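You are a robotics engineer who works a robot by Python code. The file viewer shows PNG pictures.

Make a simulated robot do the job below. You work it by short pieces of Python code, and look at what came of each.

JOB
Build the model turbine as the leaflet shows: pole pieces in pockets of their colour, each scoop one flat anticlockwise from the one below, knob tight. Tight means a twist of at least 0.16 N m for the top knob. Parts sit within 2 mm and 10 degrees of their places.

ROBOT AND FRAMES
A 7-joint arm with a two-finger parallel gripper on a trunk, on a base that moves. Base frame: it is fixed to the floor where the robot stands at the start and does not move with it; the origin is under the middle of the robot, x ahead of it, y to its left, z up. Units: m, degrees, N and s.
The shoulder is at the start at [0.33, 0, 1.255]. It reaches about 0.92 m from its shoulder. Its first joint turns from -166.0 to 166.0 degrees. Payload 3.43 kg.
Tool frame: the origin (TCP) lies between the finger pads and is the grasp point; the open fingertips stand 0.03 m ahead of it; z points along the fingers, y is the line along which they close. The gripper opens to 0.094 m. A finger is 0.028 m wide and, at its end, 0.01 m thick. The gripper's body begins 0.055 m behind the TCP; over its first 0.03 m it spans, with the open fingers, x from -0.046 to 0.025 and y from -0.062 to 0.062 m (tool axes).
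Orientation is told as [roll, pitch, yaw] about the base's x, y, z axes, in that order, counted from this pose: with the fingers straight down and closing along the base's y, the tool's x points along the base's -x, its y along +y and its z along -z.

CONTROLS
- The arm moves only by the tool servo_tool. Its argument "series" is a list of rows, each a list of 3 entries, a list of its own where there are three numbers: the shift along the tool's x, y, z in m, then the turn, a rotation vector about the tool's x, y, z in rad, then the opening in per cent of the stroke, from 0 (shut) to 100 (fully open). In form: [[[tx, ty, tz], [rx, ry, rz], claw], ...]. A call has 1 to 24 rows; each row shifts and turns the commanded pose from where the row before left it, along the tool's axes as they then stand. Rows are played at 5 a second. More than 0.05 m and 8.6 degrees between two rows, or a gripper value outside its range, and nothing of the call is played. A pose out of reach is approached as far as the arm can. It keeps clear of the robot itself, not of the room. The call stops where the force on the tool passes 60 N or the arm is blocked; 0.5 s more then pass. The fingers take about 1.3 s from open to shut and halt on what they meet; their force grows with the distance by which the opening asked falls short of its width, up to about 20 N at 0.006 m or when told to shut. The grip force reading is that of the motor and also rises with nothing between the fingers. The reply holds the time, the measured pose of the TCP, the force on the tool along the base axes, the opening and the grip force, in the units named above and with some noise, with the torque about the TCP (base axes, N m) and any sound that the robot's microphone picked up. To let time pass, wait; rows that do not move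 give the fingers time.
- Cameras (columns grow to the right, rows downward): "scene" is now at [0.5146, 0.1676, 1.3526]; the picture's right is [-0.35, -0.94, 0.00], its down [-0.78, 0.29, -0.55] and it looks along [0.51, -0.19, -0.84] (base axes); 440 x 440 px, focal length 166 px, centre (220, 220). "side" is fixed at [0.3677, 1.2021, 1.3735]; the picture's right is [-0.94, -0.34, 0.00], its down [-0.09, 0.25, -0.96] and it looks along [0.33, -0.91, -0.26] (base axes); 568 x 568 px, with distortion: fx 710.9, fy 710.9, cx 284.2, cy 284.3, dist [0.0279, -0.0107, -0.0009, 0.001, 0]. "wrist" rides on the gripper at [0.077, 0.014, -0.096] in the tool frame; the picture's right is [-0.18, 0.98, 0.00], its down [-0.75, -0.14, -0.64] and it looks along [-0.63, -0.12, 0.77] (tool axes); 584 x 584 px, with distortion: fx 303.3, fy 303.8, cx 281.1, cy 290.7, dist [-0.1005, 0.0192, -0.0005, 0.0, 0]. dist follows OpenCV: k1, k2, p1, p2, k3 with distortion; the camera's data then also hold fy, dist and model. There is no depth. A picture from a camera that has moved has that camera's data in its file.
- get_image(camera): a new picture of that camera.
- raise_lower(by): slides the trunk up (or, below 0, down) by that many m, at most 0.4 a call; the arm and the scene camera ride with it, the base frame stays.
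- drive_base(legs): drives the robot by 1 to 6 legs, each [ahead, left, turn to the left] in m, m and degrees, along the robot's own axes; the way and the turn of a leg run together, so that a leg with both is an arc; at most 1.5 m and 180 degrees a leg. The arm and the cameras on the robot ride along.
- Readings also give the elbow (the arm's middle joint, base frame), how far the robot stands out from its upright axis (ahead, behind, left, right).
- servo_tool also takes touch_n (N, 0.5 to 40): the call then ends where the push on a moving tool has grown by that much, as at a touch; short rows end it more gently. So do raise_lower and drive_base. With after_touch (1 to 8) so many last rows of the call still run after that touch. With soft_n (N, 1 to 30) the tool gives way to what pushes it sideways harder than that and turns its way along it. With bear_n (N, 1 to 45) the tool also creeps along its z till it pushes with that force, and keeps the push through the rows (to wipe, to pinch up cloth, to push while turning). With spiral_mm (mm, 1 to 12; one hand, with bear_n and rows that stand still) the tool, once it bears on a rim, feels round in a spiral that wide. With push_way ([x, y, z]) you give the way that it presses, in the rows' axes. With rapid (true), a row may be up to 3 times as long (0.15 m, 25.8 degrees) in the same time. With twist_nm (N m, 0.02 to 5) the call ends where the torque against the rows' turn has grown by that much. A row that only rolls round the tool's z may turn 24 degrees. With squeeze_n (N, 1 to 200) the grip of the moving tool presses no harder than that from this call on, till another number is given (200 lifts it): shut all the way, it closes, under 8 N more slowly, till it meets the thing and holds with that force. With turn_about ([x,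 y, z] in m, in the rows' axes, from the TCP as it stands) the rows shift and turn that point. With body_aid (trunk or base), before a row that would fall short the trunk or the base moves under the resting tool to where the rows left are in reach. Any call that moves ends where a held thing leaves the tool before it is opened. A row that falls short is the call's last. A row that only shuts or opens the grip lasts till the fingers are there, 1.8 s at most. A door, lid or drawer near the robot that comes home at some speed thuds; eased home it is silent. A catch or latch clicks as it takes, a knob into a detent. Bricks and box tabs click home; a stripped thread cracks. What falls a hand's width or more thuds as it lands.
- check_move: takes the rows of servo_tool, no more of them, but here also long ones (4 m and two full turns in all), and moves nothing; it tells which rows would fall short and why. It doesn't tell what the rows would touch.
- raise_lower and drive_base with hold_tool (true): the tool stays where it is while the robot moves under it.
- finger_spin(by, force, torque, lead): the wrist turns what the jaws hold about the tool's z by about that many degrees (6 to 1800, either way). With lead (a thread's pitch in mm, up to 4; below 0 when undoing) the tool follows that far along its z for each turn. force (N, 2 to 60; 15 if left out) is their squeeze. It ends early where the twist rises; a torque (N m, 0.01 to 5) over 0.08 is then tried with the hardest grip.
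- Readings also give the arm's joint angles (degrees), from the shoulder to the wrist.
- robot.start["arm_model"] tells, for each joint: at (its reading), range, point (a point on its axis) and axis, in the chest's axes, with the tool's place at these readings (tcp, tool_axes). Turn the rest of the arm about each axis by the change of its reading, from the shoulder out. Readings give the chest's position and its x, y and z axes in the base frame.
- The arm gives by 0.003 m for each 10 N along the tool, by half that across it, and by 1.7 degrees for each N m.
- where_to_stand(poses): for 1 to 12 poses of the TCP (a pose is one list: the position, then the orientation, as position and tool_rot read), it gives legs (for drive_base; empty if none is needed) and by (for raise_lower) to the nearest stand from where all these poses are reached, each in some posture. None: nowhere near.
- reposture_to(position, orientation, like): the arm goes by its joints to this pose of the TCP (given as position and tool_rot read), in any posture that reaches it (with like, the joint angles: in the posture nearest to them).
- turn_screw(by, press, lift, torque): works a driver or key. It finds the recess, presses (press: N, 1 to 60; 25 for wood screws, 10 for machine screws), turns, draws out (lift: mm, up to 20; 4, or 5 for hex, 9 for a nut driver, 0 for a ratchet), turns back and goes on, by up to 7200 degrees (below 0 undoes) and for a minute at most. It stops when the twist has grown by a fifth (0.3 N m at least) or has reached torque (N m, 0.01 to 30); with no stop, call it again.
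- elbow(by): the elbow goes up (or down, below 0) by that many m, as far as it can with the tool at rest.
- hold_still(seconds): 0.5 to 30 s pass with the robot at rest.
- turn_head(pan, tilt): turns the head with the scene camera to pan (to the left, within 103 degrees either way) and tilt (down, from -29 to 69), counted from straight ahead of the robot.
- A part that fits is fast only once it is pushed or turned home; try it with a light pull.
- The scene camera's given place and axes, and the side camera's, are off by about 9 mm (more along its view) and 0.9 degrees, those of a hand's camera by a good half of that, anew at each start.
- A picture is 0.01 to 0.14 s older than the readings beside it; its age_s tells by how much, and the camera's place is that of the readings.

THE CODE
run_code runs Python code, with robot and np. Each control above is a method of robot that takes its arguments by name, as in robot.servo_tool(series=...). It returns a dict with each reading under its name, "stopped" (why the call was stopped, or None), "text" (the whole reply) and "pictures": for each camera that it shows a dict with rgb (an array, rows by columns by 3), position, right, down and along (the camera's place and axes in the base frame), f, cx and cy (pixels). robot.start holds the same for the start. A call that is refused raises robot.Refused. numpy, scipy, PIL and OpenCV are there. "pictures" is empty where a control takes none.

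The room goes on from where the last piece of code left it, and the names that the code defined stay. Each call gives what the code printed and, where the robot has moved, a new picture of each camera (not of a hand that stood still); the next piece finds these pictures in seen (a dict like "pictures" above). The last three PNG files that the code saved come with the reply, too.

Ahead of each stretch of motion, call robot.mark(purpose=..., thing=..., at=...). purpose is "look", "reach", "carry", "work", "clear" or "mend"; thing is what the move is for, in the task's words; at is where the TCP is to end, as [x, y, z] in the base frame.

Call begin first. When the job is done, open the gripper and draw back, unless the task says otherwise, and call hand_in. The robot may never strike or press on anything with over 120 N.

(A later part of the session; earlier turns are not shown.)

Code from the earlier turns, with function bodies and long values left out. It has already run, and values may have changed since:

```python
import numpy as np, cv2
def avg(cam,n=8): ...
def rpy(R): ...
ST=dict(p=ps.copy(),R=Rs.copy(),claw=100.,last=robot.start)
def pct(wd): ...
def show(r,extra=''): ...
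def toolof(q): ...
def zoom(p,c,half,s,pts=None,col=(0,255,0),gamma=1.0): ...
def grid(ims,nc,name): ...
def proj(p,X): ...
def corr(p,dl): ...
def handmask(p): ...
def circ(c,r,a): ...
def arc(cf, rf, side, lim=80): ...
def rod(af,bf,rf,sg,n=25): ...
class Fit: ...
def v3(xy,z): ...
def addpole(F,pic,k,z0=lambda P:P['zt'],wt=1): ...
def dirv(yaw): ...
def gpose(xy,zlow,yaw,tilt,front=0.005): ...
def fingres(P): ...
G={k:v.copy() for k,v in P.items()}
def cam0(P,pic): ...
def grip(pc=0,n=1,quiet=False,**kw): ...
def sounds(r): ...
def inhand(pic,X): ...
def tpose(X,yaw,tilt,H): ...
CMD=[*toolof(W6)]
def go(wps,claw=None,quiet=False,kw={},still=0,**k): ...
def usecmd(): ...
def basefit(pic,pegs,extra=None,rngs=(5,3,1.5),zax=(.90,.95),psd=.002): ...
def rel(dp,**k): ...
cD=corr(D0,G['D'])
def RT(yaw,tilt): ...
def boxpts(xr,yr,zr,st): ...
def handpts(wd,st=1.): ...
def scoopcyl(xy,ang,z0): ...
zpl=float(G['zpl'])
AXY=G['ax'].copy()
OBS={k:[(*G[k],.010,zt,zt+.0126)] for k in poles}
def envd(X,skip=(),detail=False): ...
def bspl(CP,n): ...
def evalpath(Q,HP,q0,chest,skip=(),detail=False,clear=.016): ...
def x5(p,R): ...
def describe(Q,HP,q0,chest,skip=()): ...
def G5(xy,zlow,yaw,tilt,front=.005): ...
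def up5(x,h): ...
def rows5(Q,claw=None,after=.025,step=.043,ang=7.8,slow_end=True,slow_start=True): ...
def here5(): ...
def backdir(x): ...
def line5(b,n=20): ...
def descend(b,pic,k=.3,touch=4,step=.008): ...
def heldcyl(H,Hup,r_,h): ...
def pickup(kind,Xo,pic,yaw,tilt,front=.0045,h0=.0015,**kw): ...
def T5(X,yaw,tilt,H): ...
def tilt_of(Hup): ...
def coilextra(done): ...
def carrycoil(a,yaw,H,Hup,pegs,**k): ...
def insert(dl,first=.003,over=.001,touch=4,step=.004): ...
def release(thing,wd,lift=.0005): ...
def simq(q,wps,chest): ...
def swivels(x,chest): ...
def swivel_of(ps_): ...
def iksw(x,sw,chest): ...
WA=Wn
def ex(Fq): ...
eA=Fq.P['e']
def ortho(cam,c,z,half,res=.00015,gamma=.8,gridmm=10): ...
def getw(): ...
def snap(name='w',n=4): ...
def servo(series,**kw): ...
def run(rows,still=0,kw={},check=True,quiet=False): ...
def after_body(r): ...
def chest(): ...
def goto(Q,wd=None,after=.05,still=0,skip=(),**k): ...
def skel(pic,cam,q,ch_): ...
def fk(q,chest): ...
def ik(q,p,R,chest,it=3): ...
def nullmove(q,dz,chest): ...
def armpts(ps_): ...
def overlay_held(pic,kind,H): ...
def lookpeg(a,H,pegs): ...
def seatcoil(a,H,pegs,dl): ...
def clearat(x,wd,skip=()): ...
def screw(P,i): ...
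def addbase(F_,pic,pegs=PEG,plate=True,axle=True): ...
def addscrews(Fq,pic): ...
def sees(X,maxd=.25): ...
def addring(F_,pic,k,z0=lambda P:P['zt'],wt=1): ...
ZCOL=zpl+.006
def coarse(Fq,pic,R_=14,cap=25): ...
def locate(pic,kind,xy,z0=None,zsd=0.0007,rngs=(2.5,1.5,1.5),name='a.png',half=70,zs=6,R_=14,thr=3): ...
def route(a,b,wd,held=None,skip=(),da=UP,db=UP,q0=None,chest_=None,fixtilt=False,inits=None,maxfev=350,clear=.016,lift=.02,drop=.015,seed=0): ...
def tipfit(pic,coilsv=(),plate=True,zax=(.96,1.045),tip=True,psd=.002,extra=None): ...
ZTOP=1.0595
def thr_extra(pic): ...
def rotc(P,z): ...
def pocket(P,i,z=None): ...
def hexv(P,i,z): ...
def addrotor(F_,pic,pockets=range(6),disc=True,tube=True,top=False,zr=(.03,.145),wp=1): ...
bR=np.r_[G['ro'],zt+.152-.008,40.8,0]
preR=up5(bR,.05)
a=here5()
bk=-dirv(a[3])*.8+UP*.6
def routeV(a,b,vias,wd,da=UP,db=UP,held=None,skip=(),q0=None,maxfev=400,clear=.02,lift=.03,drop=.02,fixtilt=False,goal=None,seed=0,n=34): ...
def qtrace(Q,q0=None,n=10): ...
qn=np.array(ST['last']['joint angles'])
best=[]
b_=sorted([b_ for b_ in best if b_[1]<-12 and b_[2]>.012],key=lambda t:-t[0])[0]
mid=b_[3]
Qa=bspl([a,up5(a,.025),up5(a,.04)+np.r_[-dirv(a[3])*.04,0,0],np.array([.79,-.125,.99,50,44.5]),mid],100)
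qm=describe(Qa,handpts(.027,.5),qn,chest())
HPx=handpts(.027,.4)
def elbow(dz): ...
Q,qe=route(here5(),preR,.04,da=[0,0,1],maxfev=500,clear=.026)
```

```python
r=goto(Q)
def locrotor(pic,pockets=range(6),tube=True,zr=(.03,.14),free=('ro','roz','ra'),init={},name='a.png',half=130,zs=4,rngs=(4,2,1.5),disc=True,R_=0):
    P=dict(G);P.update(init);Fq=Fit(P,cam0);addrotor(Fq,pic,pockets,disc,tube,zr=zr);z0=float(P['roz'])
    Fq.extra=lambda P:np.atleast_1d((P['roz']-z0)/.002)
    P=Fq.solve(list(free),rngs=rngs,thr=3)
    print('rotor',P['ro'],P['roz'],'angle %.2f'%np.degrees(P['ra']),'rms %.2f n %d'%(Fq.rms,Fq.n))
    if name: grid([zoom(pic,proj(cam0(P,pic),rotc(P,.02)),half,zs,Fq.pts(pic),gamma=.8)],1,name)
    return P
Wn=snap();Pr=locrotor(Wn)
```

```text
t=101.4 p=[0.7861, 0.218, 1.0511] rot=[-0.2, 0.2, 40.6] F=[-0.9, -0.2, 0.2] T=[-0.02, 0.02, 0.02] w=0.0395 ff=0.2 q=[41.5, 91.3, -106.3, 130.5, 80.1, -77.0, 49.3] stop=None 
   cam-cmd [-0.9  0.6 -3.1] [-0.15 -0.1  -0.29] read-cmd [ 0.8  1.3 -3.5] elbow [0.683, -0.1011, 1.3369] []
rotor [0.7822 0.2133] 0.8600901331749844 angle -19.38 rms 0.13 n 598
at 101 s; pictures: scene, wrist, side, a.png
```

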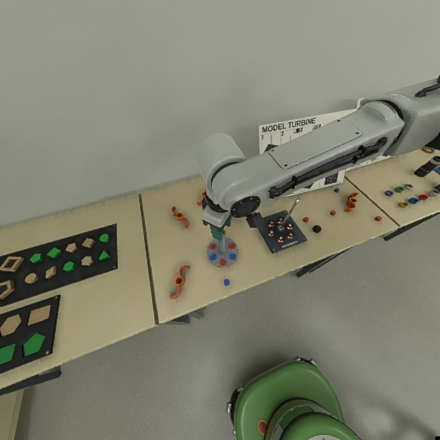

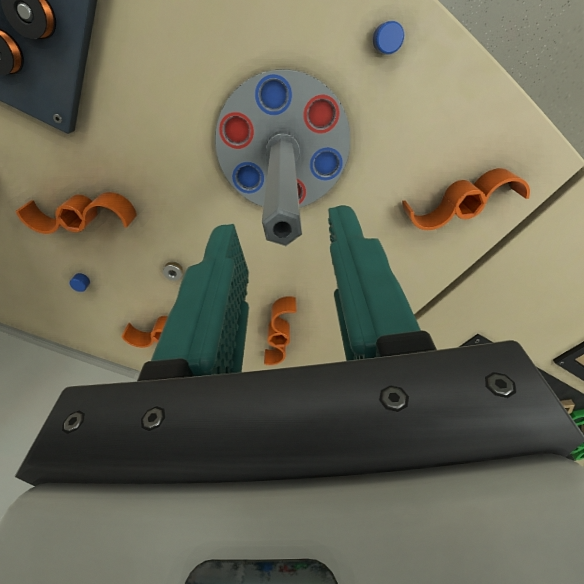

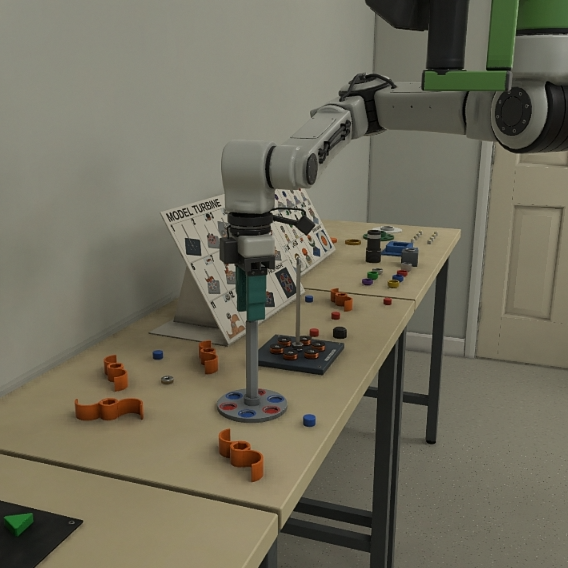

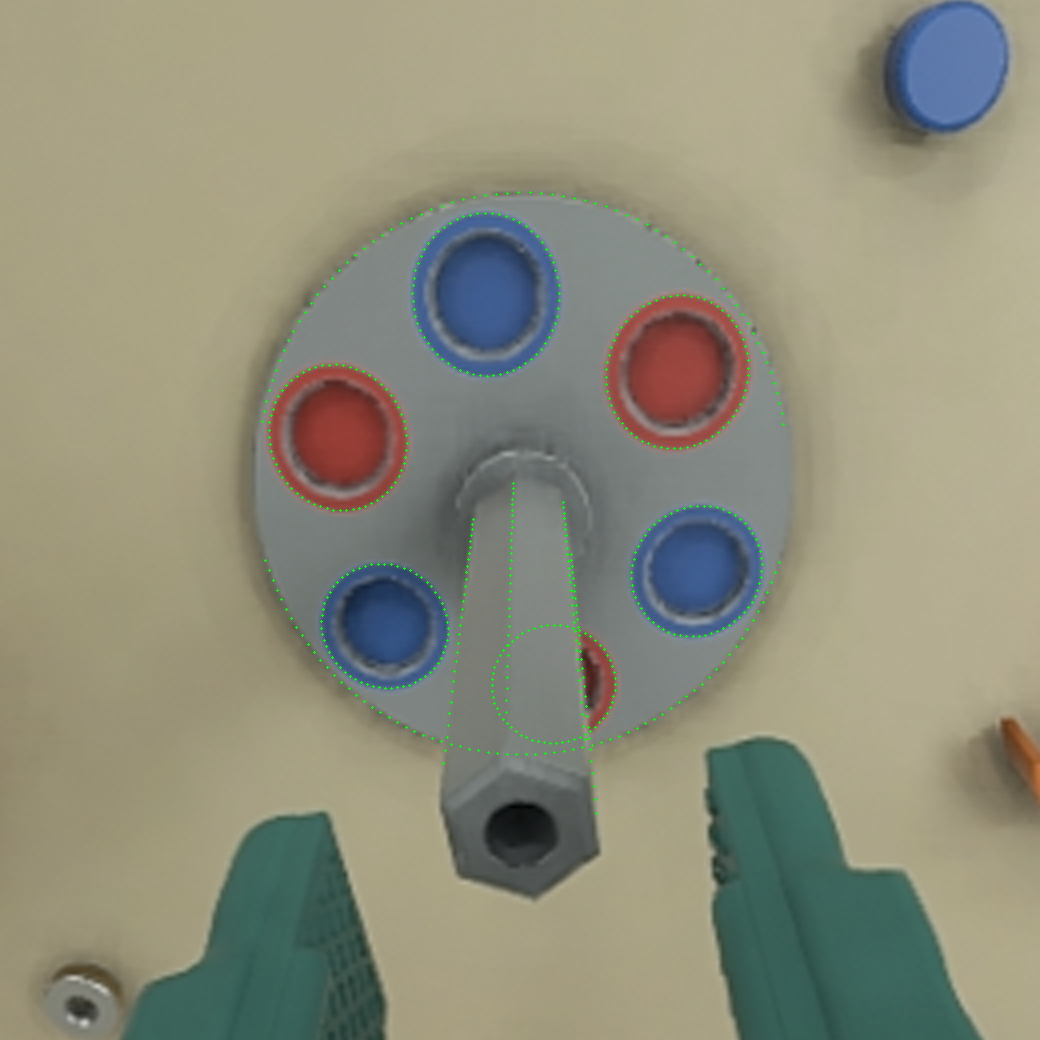

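```python
Wtop=Wn
b=np.r_[Pr['ro'],float(Pr['roz'])+.144,np.degrees(Pr['ra'])+60,0]
r=descend(b,Wn,step=.012,k=.85)
assert not r['stopped']
r=grip(0)
Wg=snap();Pr2=locrotor(Wg,init={k:Pr[k] for k in('ro','roz','ra')},zr=(.03,.11),pockets=[0,2,3,4,5])
HR,HRup=inhand(Wg,rotc(Pr2,0));print(HR,HRup,'yaw',rpy(toolof(Wg)[1]))
```

```text
t=103.7 p=[0.7846, 0.214, 1.0059] rot=[-0.2, 0.1, 40.6] F=[-0.5, 0.5, -0.2] T=[0.01, 0.01, -0.03] w=0.0395 ff=0.0 q=[41.4, 86.9, -111.6, 128.4, 73.5, -75.4, 49.1] stop=None 
   cam-cmd [ 0.3 -0.1  0.6] [-0.1  -0.18 -0.09] read-cmd [ 0.  -0.5 -0.8] elbow [0.6803, -0.0979, 1.3024] []
t=104.6 p=[0.7842, 0.2151, 1.0073] rot=[-0.1, 0.1, 40.6] F=[0.5, -0.8, -0.3] T=[0.03, 0.02, 0.01] w=0.0176 ff=20.0 q=[41.4, 86.8, -111.7, 128.5, 73.5, -75.3, 49.2] stop=None 
rotor [0.7842 0.2143] 0.8611659828964802 angle -19.32 rms 0.14 n 563
[-0.0008  0.0002  0.1463] [-0.0024 -0.0024 -1.    ] yaw [-0.1354 -0.1398 40.5757]
at 105 s; pictures: scene, wrist, side, a.png
```

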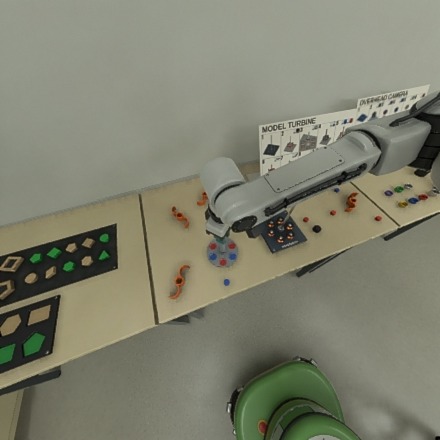

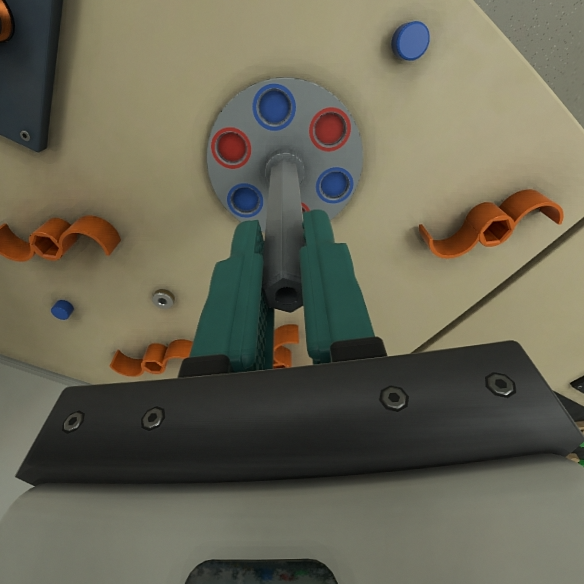

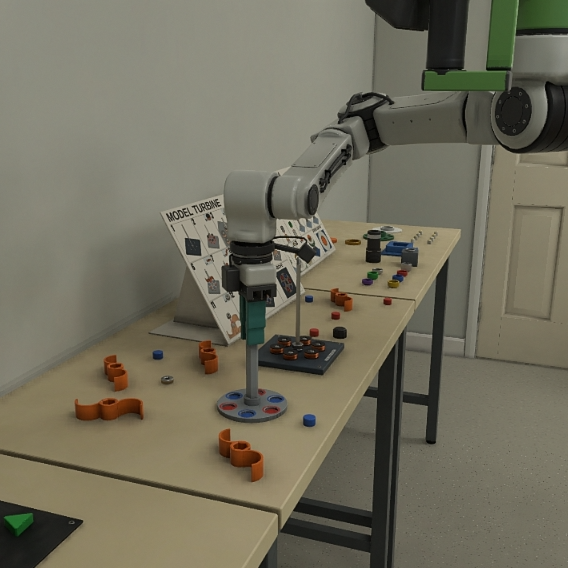

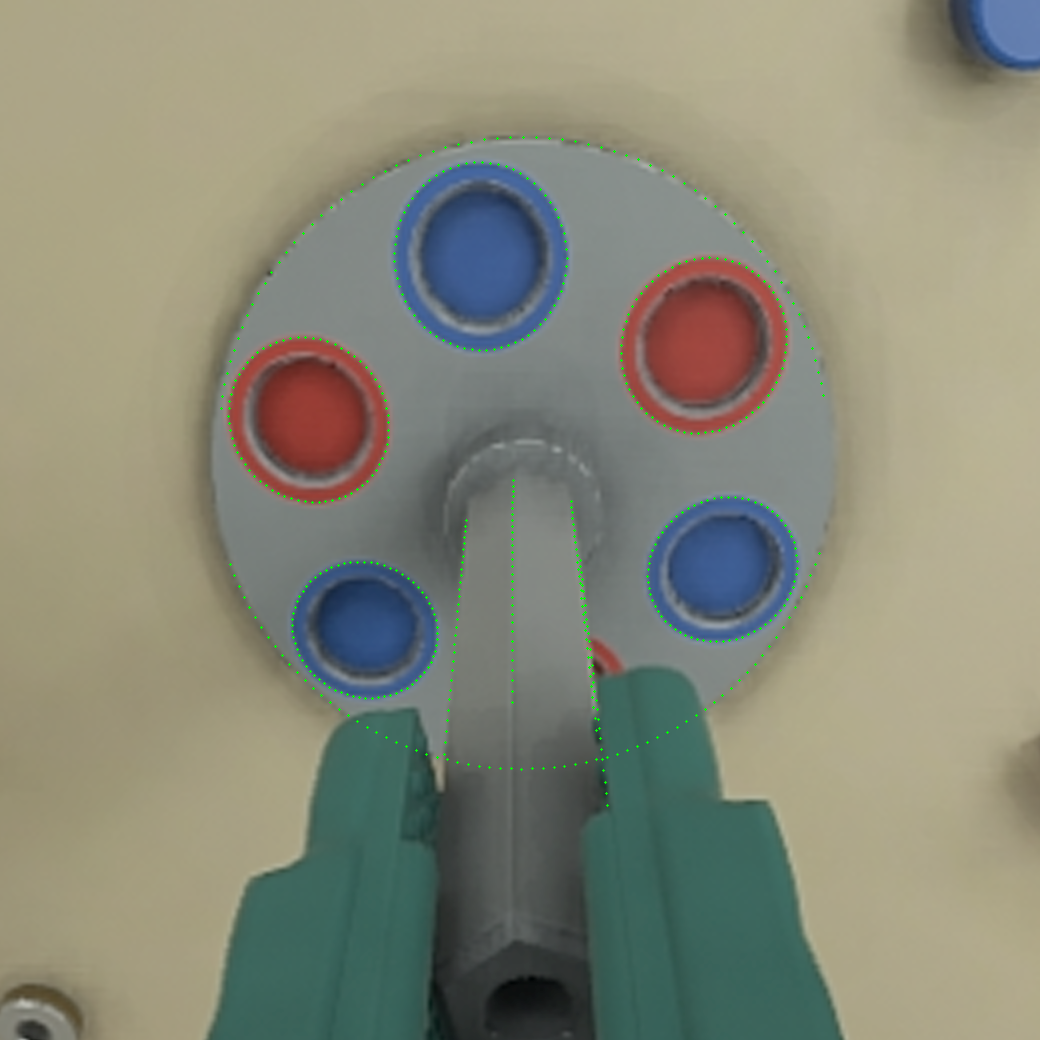

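```python
OBS.pop('rotor')
heldR=np.vstack([heldcyl(HR,HRup,rr_,.008) for rr_ in(.058,.045,.032,.02,.01)])
heldR=np.vstack([heldR,np.c_[HR+np.outer(np.linspace(.02,.11,6),HRup),np.full(6,.011)]]);heldR[:,3]=np.maximum(heldR[:,3],.001)
hi=T5(v3(AXY,ZTOP+.009),30,0,HR);a=here5()
Q=bspl([a,up5(a,.09),np.r_[a[0],a[1]-.03,hi[2]+.02,37,0],np.r_[hi[0],hi[1]+.09,hi[2]+.035,32,0],up5(hi,.028),hi],150)
qe=describe(Q[::2],np.vstack([handpts(.018),heldR]),ST['last']['joint angles'],chest())
X_=np.array([x[:3]+RT(x[3],x[4])@HR for x in Q]);near=np.linalg.norm(X_[:,:2]-AXY,axis=1)<.075;print('bottom over tip',(X_[near,2]-ZTOP).round(3)[::5])
robot.mark(purpose='carry',thing='rotor',at=T5(v3(AXY,ZCOL+.008),30,0,HR)[:3].tolist())
r=goto(Q,still=2,step=.038)
Wn=snap(n=6);Dn=avg('side',8);Dn['name']='D'
```

```text
len 0.43 hand: all -1mm table, mid 30mm table, end 10mm axle; arm 308mm table; limit 14 (j4); ikerr 0.2; end q [ 76. 101. -82. 127. 103. -90.  22.] elbow [ 0.51 -0.23  1.41]
bottom over tip [0.04  0.039 0.039 0.037 0.035 0.032 0.027 0.022 0.015]
t=107.9 p=[0.79, -0.0261, 1.214] rot=[0.2, 0.1, 30.0] F=[0.1, -0.3, -1.7] T=[0.01, -0.01, -0.03] w=0.0175 ff=19.9 q=[75.5, 101.2, -82.2, 127.0, 103.7, -89.5, 22.0] stop=None 
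   cam-cmd [0.4 0.4 1. ] [ 0.02  0.07 -0.01] read-cmd [ 0.8 -0.2 -0.8] elbow [0.5077, -0.2227, 1.415] ['mean force: [0.17, -0.14, -1.2]']
at 108 s; pictures: scene, wrist, side
```

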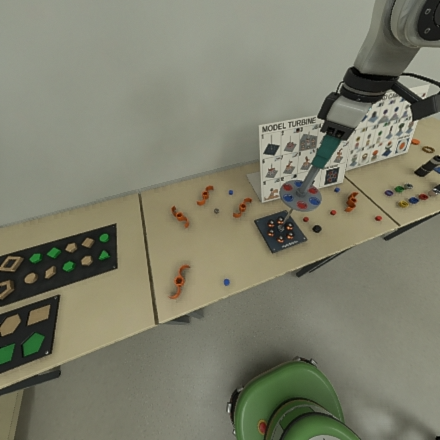

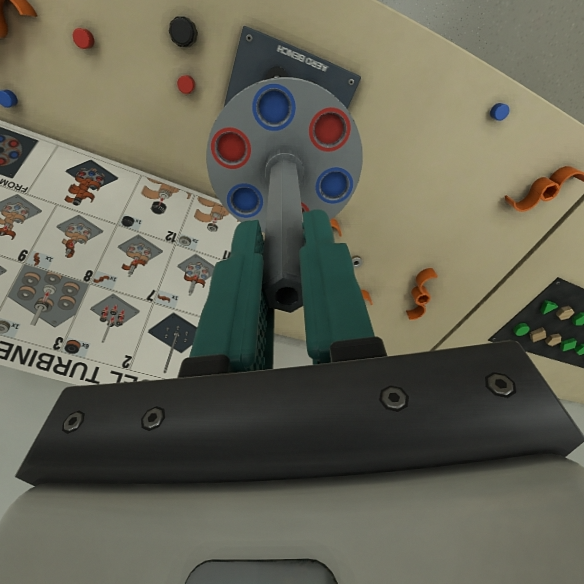

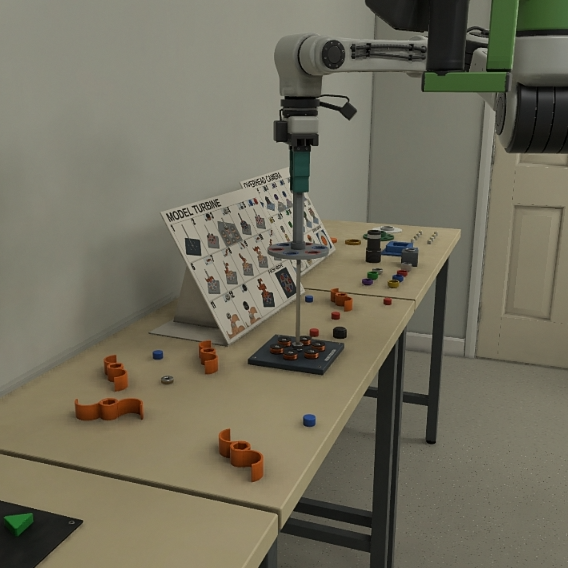

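```python
def maskdisc(pic,cam,c,r_,h):
    pic['_f']=pic['rgb'].astype(np.float32);m=handmask(pic).astype(np.uint8);a=np.linspace(0,6.283,60)
    U=np.vstack([proj(cam,circ(c+[0,0,z],r_,a)) for z in(0,h)]);cv2.fillConvexPoly(m,cv2.convexHull(np.round(U).astype(np.int32)),1);pic['_m']=m>0
def rotor_vs_axle(Wn,Dn,zax=(.92,1.02)):
    p,R=toolof(Wn);Xb=p+R@HR
    Pw=locrotor(Wn,init=dict(ro=Xb[:2],roz=np.array(Xb[2]),ra=np.radians(rpy(R)[2]-60)),zr=(.03,.11),pockets=[0,2,3,4,5],name=None);Xw=rotc(Pw,0);print('in hand now',R.T@(Xw-p))
    Wm=dict(Wn);maskdisc(Wm,corr(Wn,G['w']),Xw,.061,.008)
    def ex(Fq):
        for k in('redA','redB','blueA'): addpole(Fq,Wm,k,wt=.25)
    P=dict(G);P['e']=np.zeros(6);Fq=Fit(P,cam0);addbase(Fq,Wm,pegs=[],axle=False);ex(Fq);Fq.extra=lambda P:P['e']/np.r_[[.002]*3,[.0015]*3]*.8
    P=Fq.solve(['e'],rngs=(4,2,1.5));cT=cam0(P,Wm);cR=corr(Wn,G['w']);print('e',np.round(P['e']*np.r_[[1e3]*3,[57.3]*3],2),Fq.rms,Fq.n)
    Xm=(Xw-cR['position'])@cR['_R']@cT['_R'].T+cT['position'];print('wrist: tip - rotor mm',(v3(AXY,ZTOP)-Xm)*1e3)
    # side camera: sideways offset of rotor and axle along the picture's right
    rt=cD['right'].copy();rt[2]=0;rt/=np.linalg.norm(rt)
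    Ps=dict(G);Ps.update(roz=np.array(Xm[2]),ra=Pw['ra'],u=np.array(0.),ua=np.array(0.));Ps['ro']=Xm[:2]
    Fs=Fit(Ps,cam0);addrotor(Fs,Dn,pockets=[0,1,2,3,4,5],zr=(.025,.10));Fs.extra=lambda P:np.atleast_1d(np.dot(P['ro']-Xm[:2],[-rt[1],rt[0]])/.0002)
    Ps=Fs.solve(['ro','roz'],rngs=(2,1.5),thr=3);Fa=Fit(G,cam0)
    for sg in(1,-1): Fa.add(Dn,rod(lambda P:v3(P['ax'],zax[0]),lambda P:v3(P['ax'],zax[1]),lambda P:P['rax'],sg,40))
    Fa.extra=lambda P:np.atleast_1d(np.dot(P['ax']-AXY,[-rt[1],rt[0]])/.0002);Pa=Fa.solve(['ax','rax'],rngs=(2,1.5),thr=3)
    print('side: axle - rotor along',rt[:2].round(2),'mm %.2f'%(np.dot(Pa['ax']-Ps['ro'],rt[:2])*1e3),'(wrist says %.2f)'%(np.dot(AXY-Xm[:2],rt[:2])*1e3),'axle vs map %.2f'%(np.dot(Pa['ax']-AXY,rt[:2])*1e3),'z',Ps['roz'],Xm[2])
    grid([zoom(Wn,(285,110),110,4,Fq.pts(Wm)),zoom(Dn,(300,260),55,8,np.vstack([Fs.pts(Dn),Fa.pts(Dn)]))],2,'a.png')
    return v3(AXY,ZTOP)-Xm,np.dot(Pa['ax']-Ps['ro'],rt[:2]),rt
dl,us,rt=rotor_vs_axle(Wn,Dn)
```

```text
rotor [ 0.7885 -0.0266] 1.0696179148927323 angle -29.95 rms 0.13 n 561
in hand now [-0.0009  0.      0.1461]
e [ 0.26  1.12  1.36 -0.01 -0.01  0.01] 0.1642694948203165 128
wrist: tip - rotor mm [-1.9251 -1.0683 -9.8018]
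side: axle - rotor along [-0.94 -0.34] mm 1.31 (wrist says 2.17) axle vs map -0.02 z 1.0696037945714811 1.069301811539205
at 108 s; pictures: a.png
```

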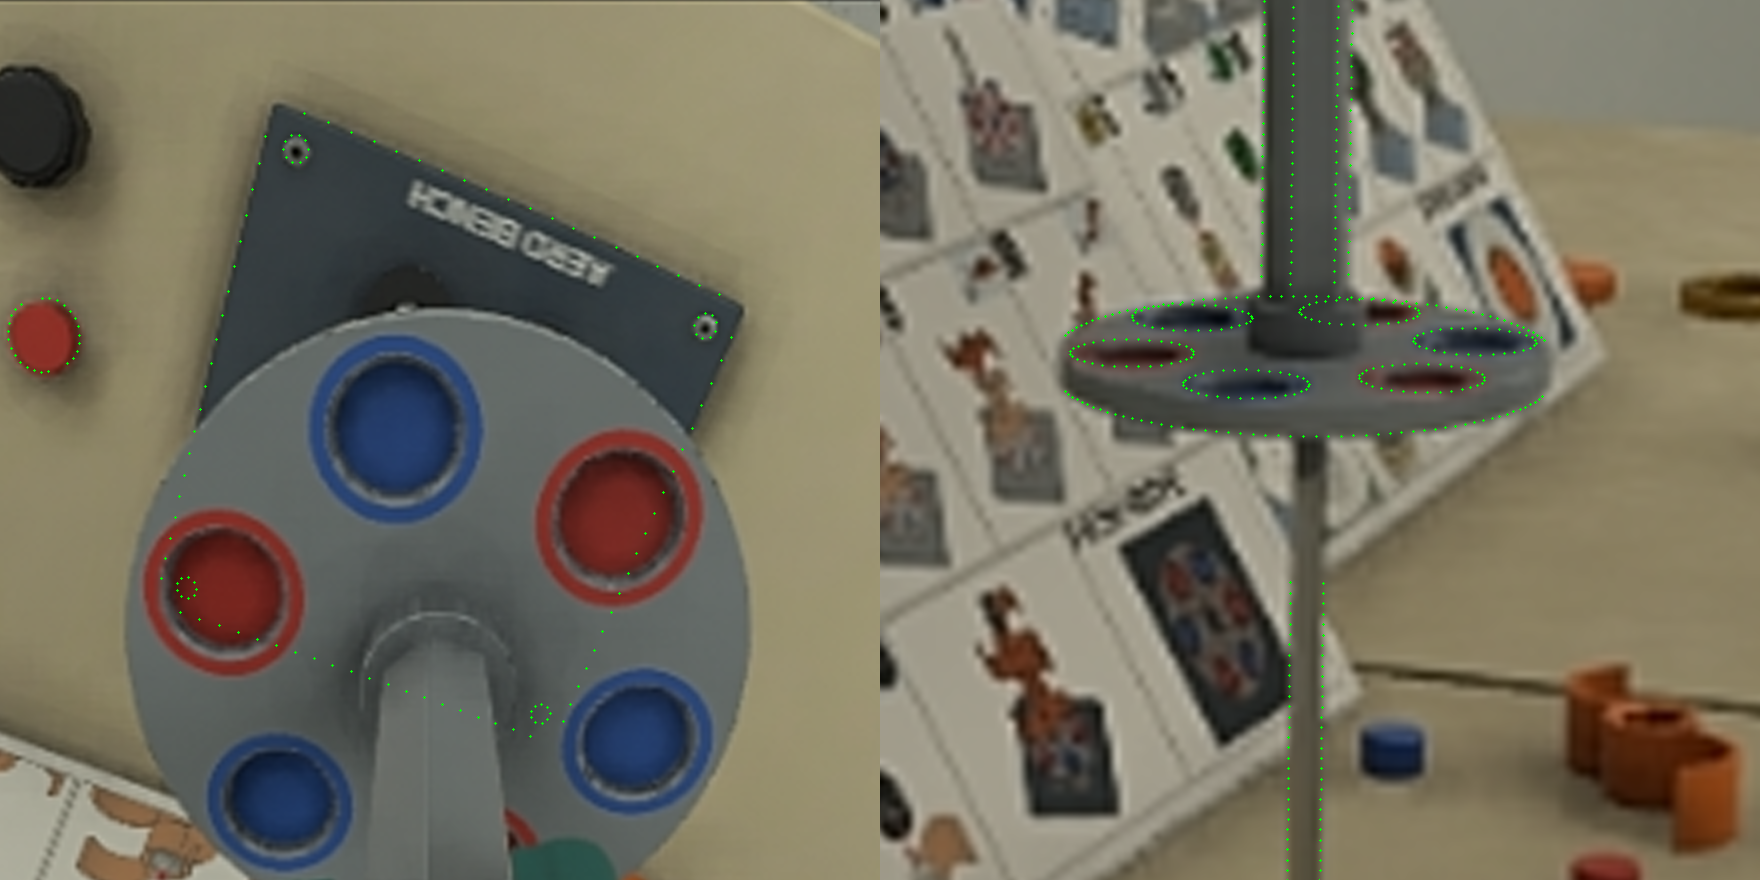

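```python
c=dl[:2]+rt[:2]*(us-np.dot(dl[:2],rt[:2]))*.75;print(c)
r=insert(np.r_[c,dl[2]],first=.005,over=.02,touch=5,step=.005)
Wn=snap(n=6);Dn=avg('side',8);Dn['name']='D'
dl,us,rt=rotor_vs_axle(Wn,Dn)
```

```text
[-0.0013 -0.0008]
t=109.7 p=[0.7882, -0.0276, 1.1836] rot=[-0.2, -0.2, 30.0] F=[0.0, -0.3, -1.9] T=[-0.05, -0.09, -0.04] w=0.0175 ff=20.0 q=[75.9, 99.0, -86.2, 128.7, 99.2, -87.3, 22.8] stop=None 
   cam-cmd [-0.6 -0.2 -0.8] [-0.13 -0.34 -0.01] read-cmd [ 0.3 -0.9 -1.4] elbow [0.5063, -0.2264, 1.3971] []
rotor [ 0.7872 -0.0284] 1.0381635641240232 angle -29.89 rms 0.15 n 561
in hand now [-0.0008  0.0001  0.146 ]
e [ 1.76  1.58  0.27 -0.   -0.    0.01] 0.17958169544617023 134
wrist: tip - rotor mm [ 0.2331 -0.5853 20.5277]
side: axle - rotor along [-0.94 -0.34] mm -0.76 (wrist says -0.02) axle vs map -0.02 z 1.0392042781461757 1.0389722822915222
at 110 s; pictures: scene, wrist, side, a.png
```

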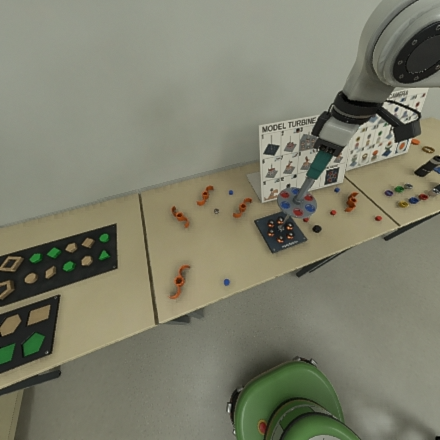

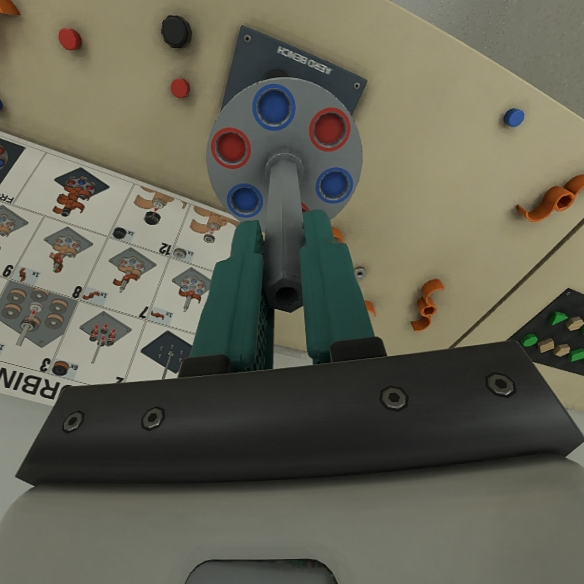

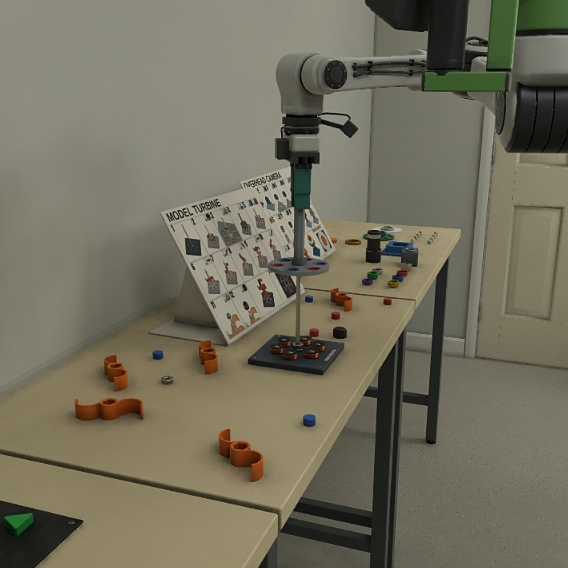

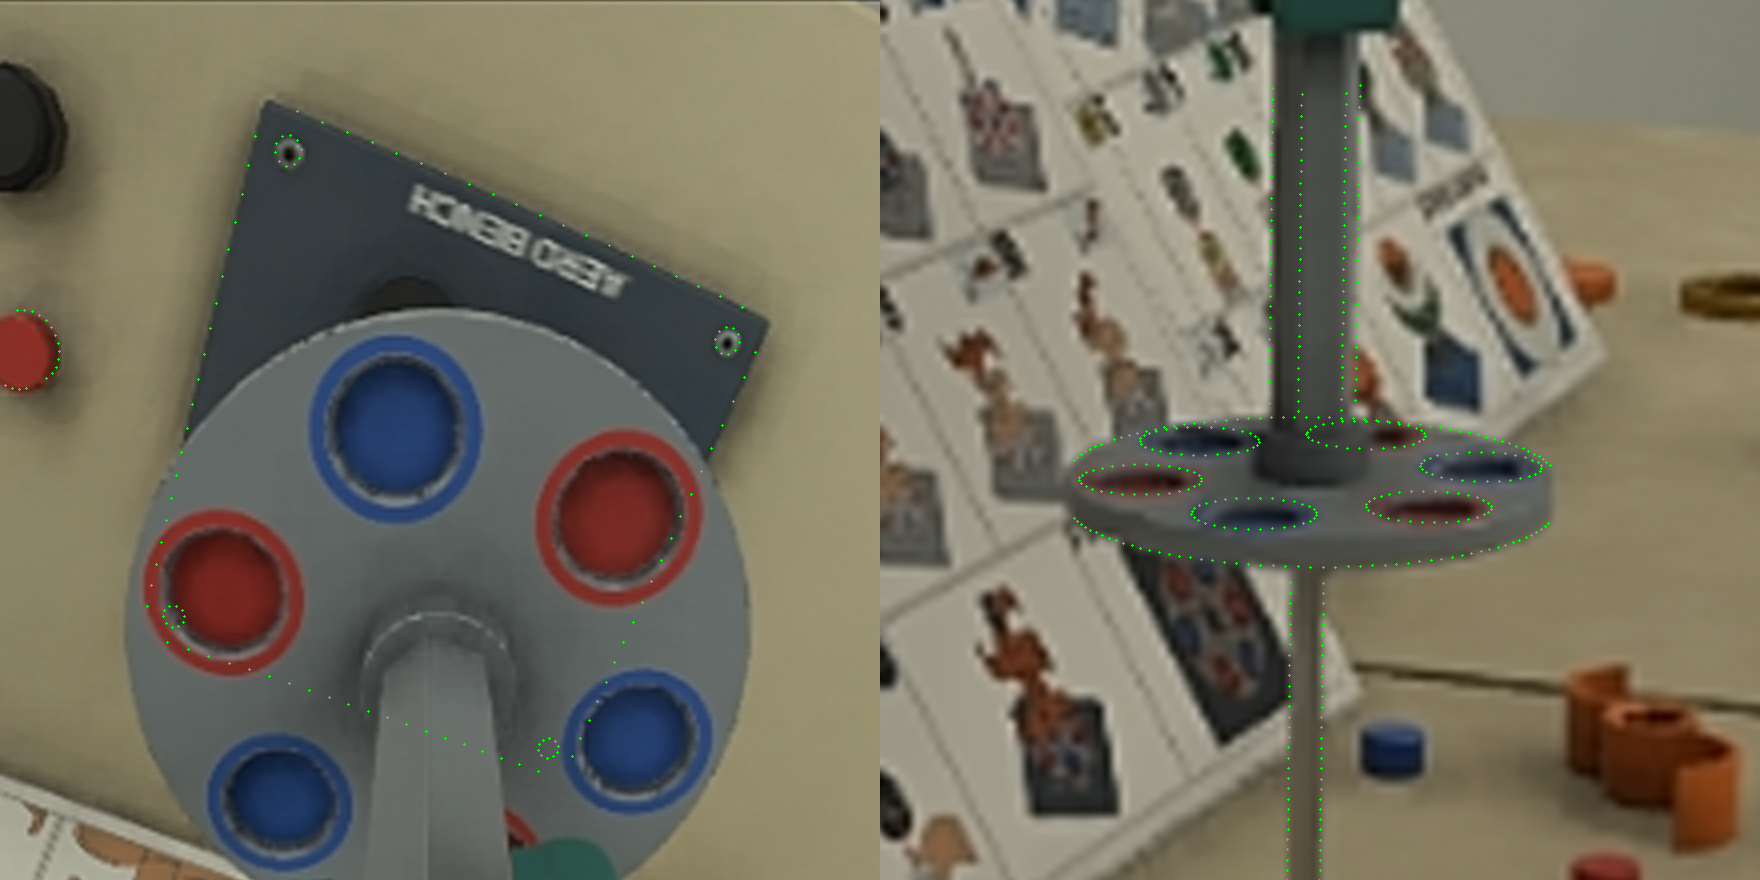

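```python
r=run(rows5(line5(up5(here5(),-.141)),step=.014),kw=dict(soft_n=3))
if not r['stopped'] and abs(r['force'][2])<8:
    r=insert(np.array([0,0,-.012]),first=.004,over=.002,touch=5,step=.005)
Wn=snap();p,R=toolof(Wn);Xb=p+R@HR
Pw=locrotor(Wn,init=dict(ro=Xb[:2],roz=np.array(Xb[2]),ra=np.radians(rpy(R)[2]-60)),zr=(.03,.11),pockets=[0,2,3,4,5],name='b.png');Xw=rotc(Pw,0);print('in hand now',R.T@(Xw-p))
Dn=avg('side',8);Dn['name']='D'
Ps=dict(G);Ps.update(ro=AXY.copy(),roz=np.array(Xw[2]),ra=Pw['ra']);Fs=Fit(Ps,cam0);addrotor(Fs,Dn,zr=(.025,.10));Ps=Fs.solve(['roz','ra'],rngs=(2,1.5),thr=3);print('side: bottom z',Ps['roz'],'expected',ZCOL+.008,np.degrees(Ps['ra']))
grid([zoom(Dn,(298,330),55,8,Fs.pts(Dn),gamma=.7)],1,'a.png')
```

```text
t=112.7 p=[0.7878, -0.0268, 1.0443] rot=[-0.1, 0.2, 29.9] F=[3.4, -0.4, -0.4] T=[-0.05, -0.07, -0.03] w=0.0175 ff=20.2 q=[74.7, 86.1, -103.7, 127.2, 78.5, -81.6, 23.7] stop=None 
   cam-cmd [ 0.3 -0.  -0.7] [-0.11 -0.08  0.06] read-cmd [-0.1 -0.1  0.3] elbow [0.5162, -0.229, 1.3029] []
t=114.1 p=[0.7881, -0.0276, 1.0311] rot=[0.0, 0.2, 29.9] F=[0.8, 0.3, -1.1] T=[0.0, -0.04, -0.03] w=0.0175 ff=20.0 q=[74.6, 85.0, -104.9, 126.4, 77.1, -81.1, 23.4] stop=stopped in row 3: the force on the tool changed by as much as was asked; the commanded pose now lies on the row's line, as far along as the tool got 
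   cam-cmd [ 0.2 -2.3  0.7] [ 0.05  0.04 -0.  ] read-cmd [ 0.2 -0.9 -0.7] elbow [0.5139, -0.2267, 1.2972] []
rotor [ 0.7873 -0.03  ] 0.8863934600899979 angle -29.98 rms 0.11 n 556
in hand now [-0.001  -0.      0.1461]
side: bottom z 0.8866199076731744 expected 0.8858284781585369 -28.692778861133338
at 114 s; pictures: scene, wrist, side, b.png, a.png
```

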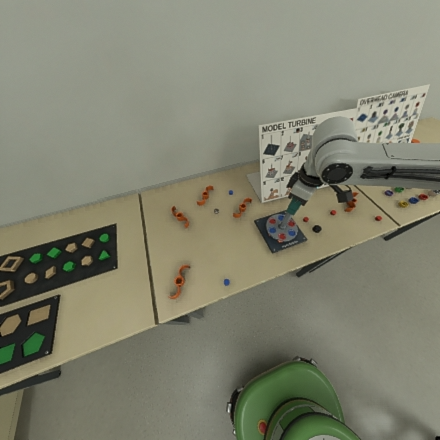

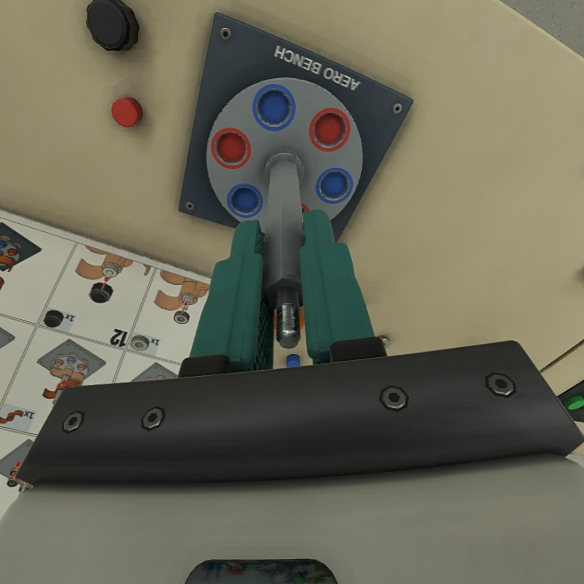

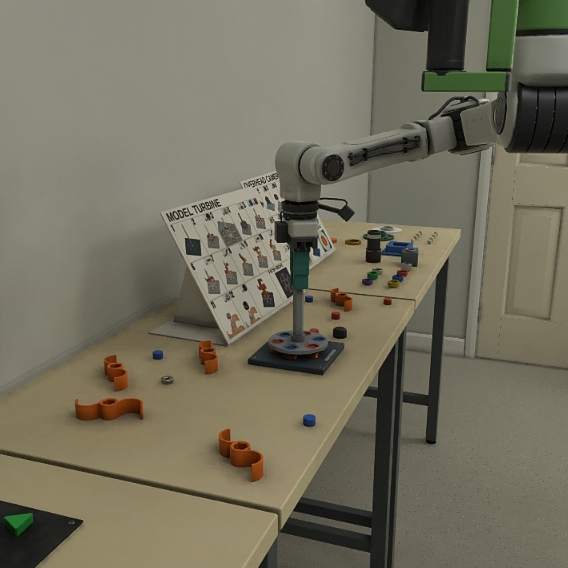

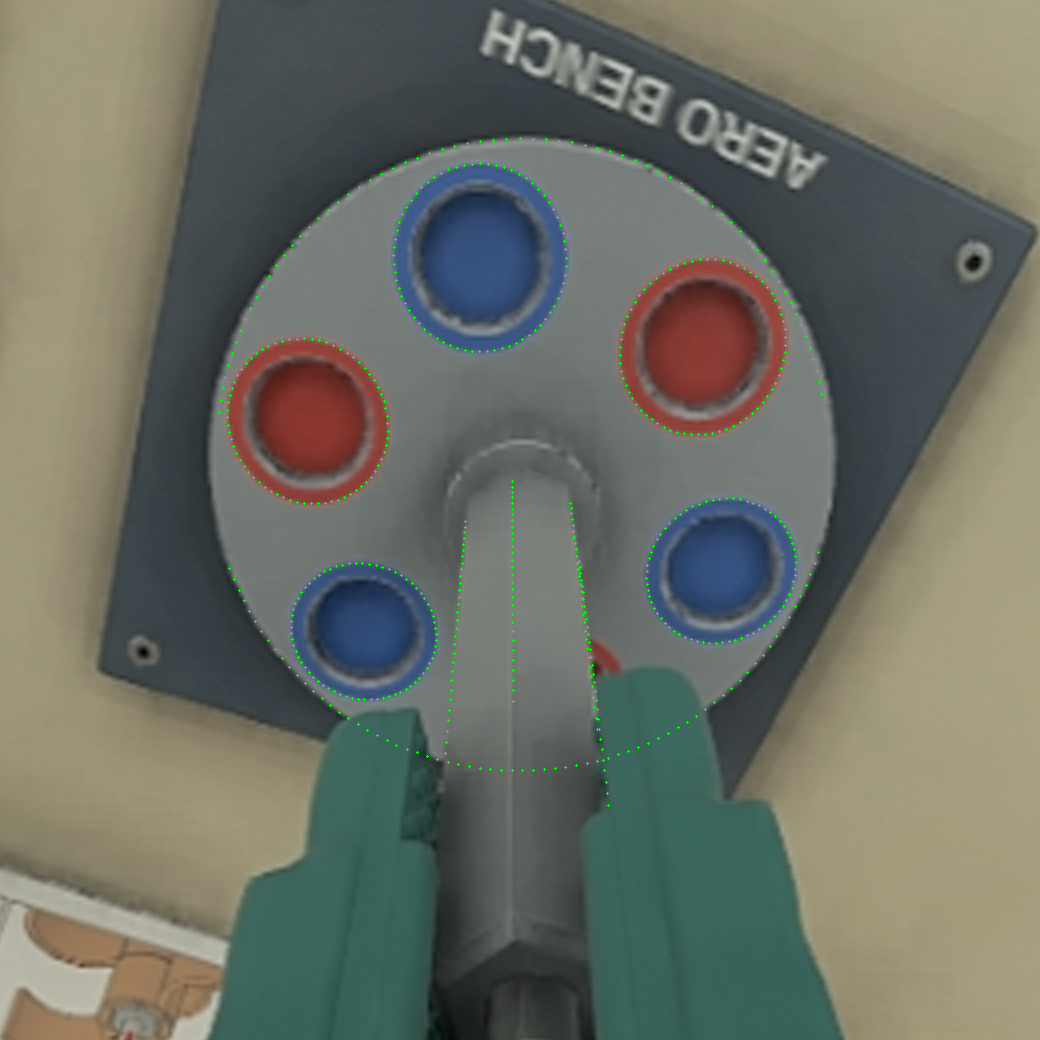

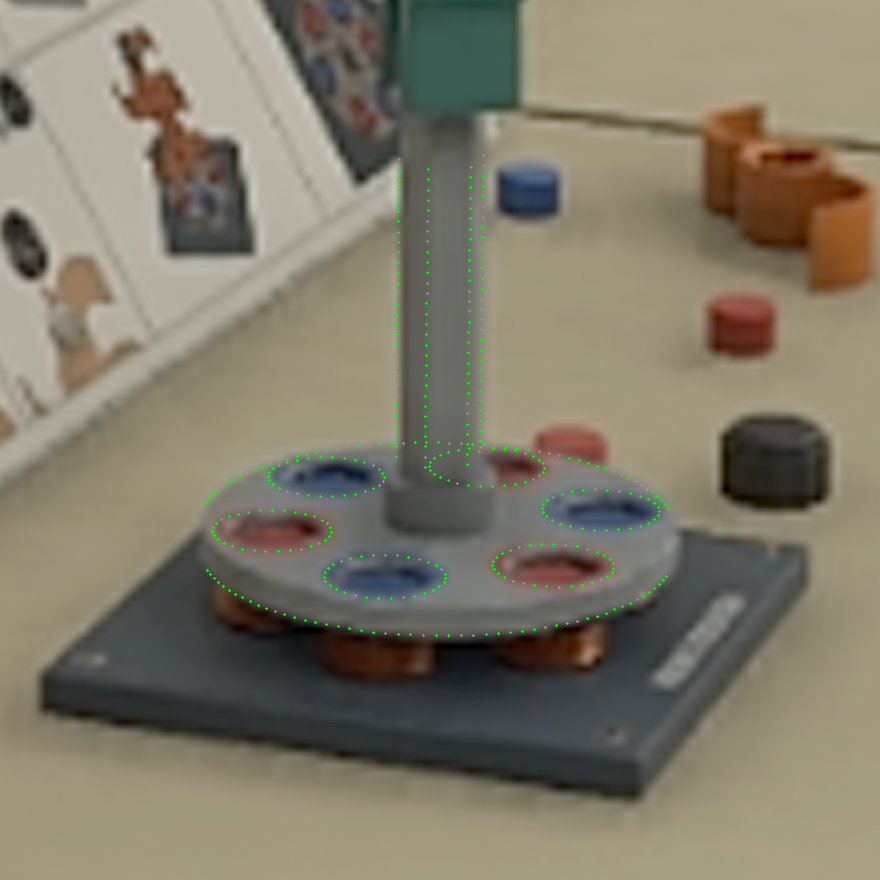

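```python
robot.mark(purpose='clear',thing='rotor',at=(CMD[0]+[0,0,.07]).tolist())
r=run([[[0,0,0],[0,0,0],pct(.036)]],check=False)
Wn=snap();Pw=locrotor(Wn,init=dict(ro=Xw[:2],roz=np.array(Xw[2]),ra=Pw['ra']),zr=(.03,.13),pockets=[0,2,3,4,5],name=None)
Pq=dict(G);Pq.update(e=eA,dk=.004,rkf=.0101,rki=.0113);Fq=Fit(Pq,cam0)
for i in(0,3,4,5):
    Fq.add(WA,arc(lambda P,i=i:pocket(P,i,P['hd']-P['dk']),lambda P:P['rkf'],'far',60))
Fq.extra=lambda P:np.atleast_1d((P['rkf']-.0101)/.0001)
Pq=Fq.solve(['dk','rkf'],rngs=(2,1.5));print('depth',Pq['dk'],Pq['rkf'],Fq.rms)
grid([zoom(WA,(470,60),45,10,Fq.pts(WA),gamma=.8)],1,'a.png')
ZR=.8862;G.update(ro=AXY.copy(),roz=np.array(ZR),ra=np.radians(-30.));ZD=ZR+.008
for k in list(OBS):
    if k=='pegs' or k[0]=='c' and k[1].isdigit() or k=='ring1': OBS.pop(k)
OBS['disc']=[(*AXY,.058,zpl,ZD)];OBS['tube']=[(*AXY,.0105,ZD,ZR+.152),(*AXY,.013,ZD,ZR+.02)]
def kxy(a): return AXY+.041*dirv(a)[:2]
for a_,yws in((30,(-70,-80,-90)),(330,(70,80,90)),(90,(-30,-45,-60)),(150,(10,25,40))):
    for yw in yws: print(a_,yw,{k:float(v) for k,v in clearat(G5(kxy(a_),ZD+.001,yw,35,.0015),.025).items()})
```

```text
t=114.9 p=[0.7876, -0.0274, 1.0315] rot=[0.0, 0.2, 29.9] F=[0.4, -0.4, 0.2] T=[-0.01, 0.01, -0.02] w=0.0358 ff=0.1 q=[74.7, 85.0, -104.9, 126.6, 77.1, -81.2, 23.4] stop=None 
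   cam-cmd [-0.3 -2.1  1.1] [ 0.04  0.04 -0.  ] read-cmd [-0.3 -0.7 -0.3] elbow [0.515, -0.2294, 1.2982] ['mean force: [0.34, -0.01, -0.58]']
rotor [ 0.7873 -0.0299] 0.8863861639096184 angle -29.97 rms 0.12 n 576
depth 0.0032525855131058322 0.01009966472116856 0.11915099220490738
30 -70 {'axle': 5.9, 'disc': 1.0, 'tube': -0.6, 'low': 83.9}
30 -80 {'axle': 4.8, 'disc': 1.0, 'tube': -1.7, 'low': 83.9}
30 -90 {'axle': 7.1, 'disc': 1.0, 'tube': 0.6, 'low': 83.9}
330 70 {'axle': 5.9, 'disc': 1.0, 'tube': -0.6, 'low': 83.9}
330 80 {'axle': 4.8, 'disc': 1.0, 'tube': -1.7, 'low': 83.9}
330 90 {'axle': 7.1, 'disc': 1.0, 'tube': 0.6, 'low': 83.9}
90 -30 {'axle': 7.1, 'disc': 1.0, 'tube': 0.6, 'low': 83.9}
90 -45 {'axle': 5.6, 'disc': 1.0, 'tube': -0.9, 'low': 83.9}
90 -60 {'axle': 10.1, 'disc': 1.0, 'tube': 3.6, 'low': 83.9}
150 10 {'axle': 6.5, 'disc': 1.0, 'tube': 0.0, 'low': 83.9}
150 25 {'axle': 6.8, 'disc': 1.0, 'tube': 0.3, 'low': 83.9}
150 40 {'axle': 4.8, 'disc': 1.0, 'tube': -1.7, 'low': 83.9}
at 115 s; pictures: scene, wrist, side, a.png
```

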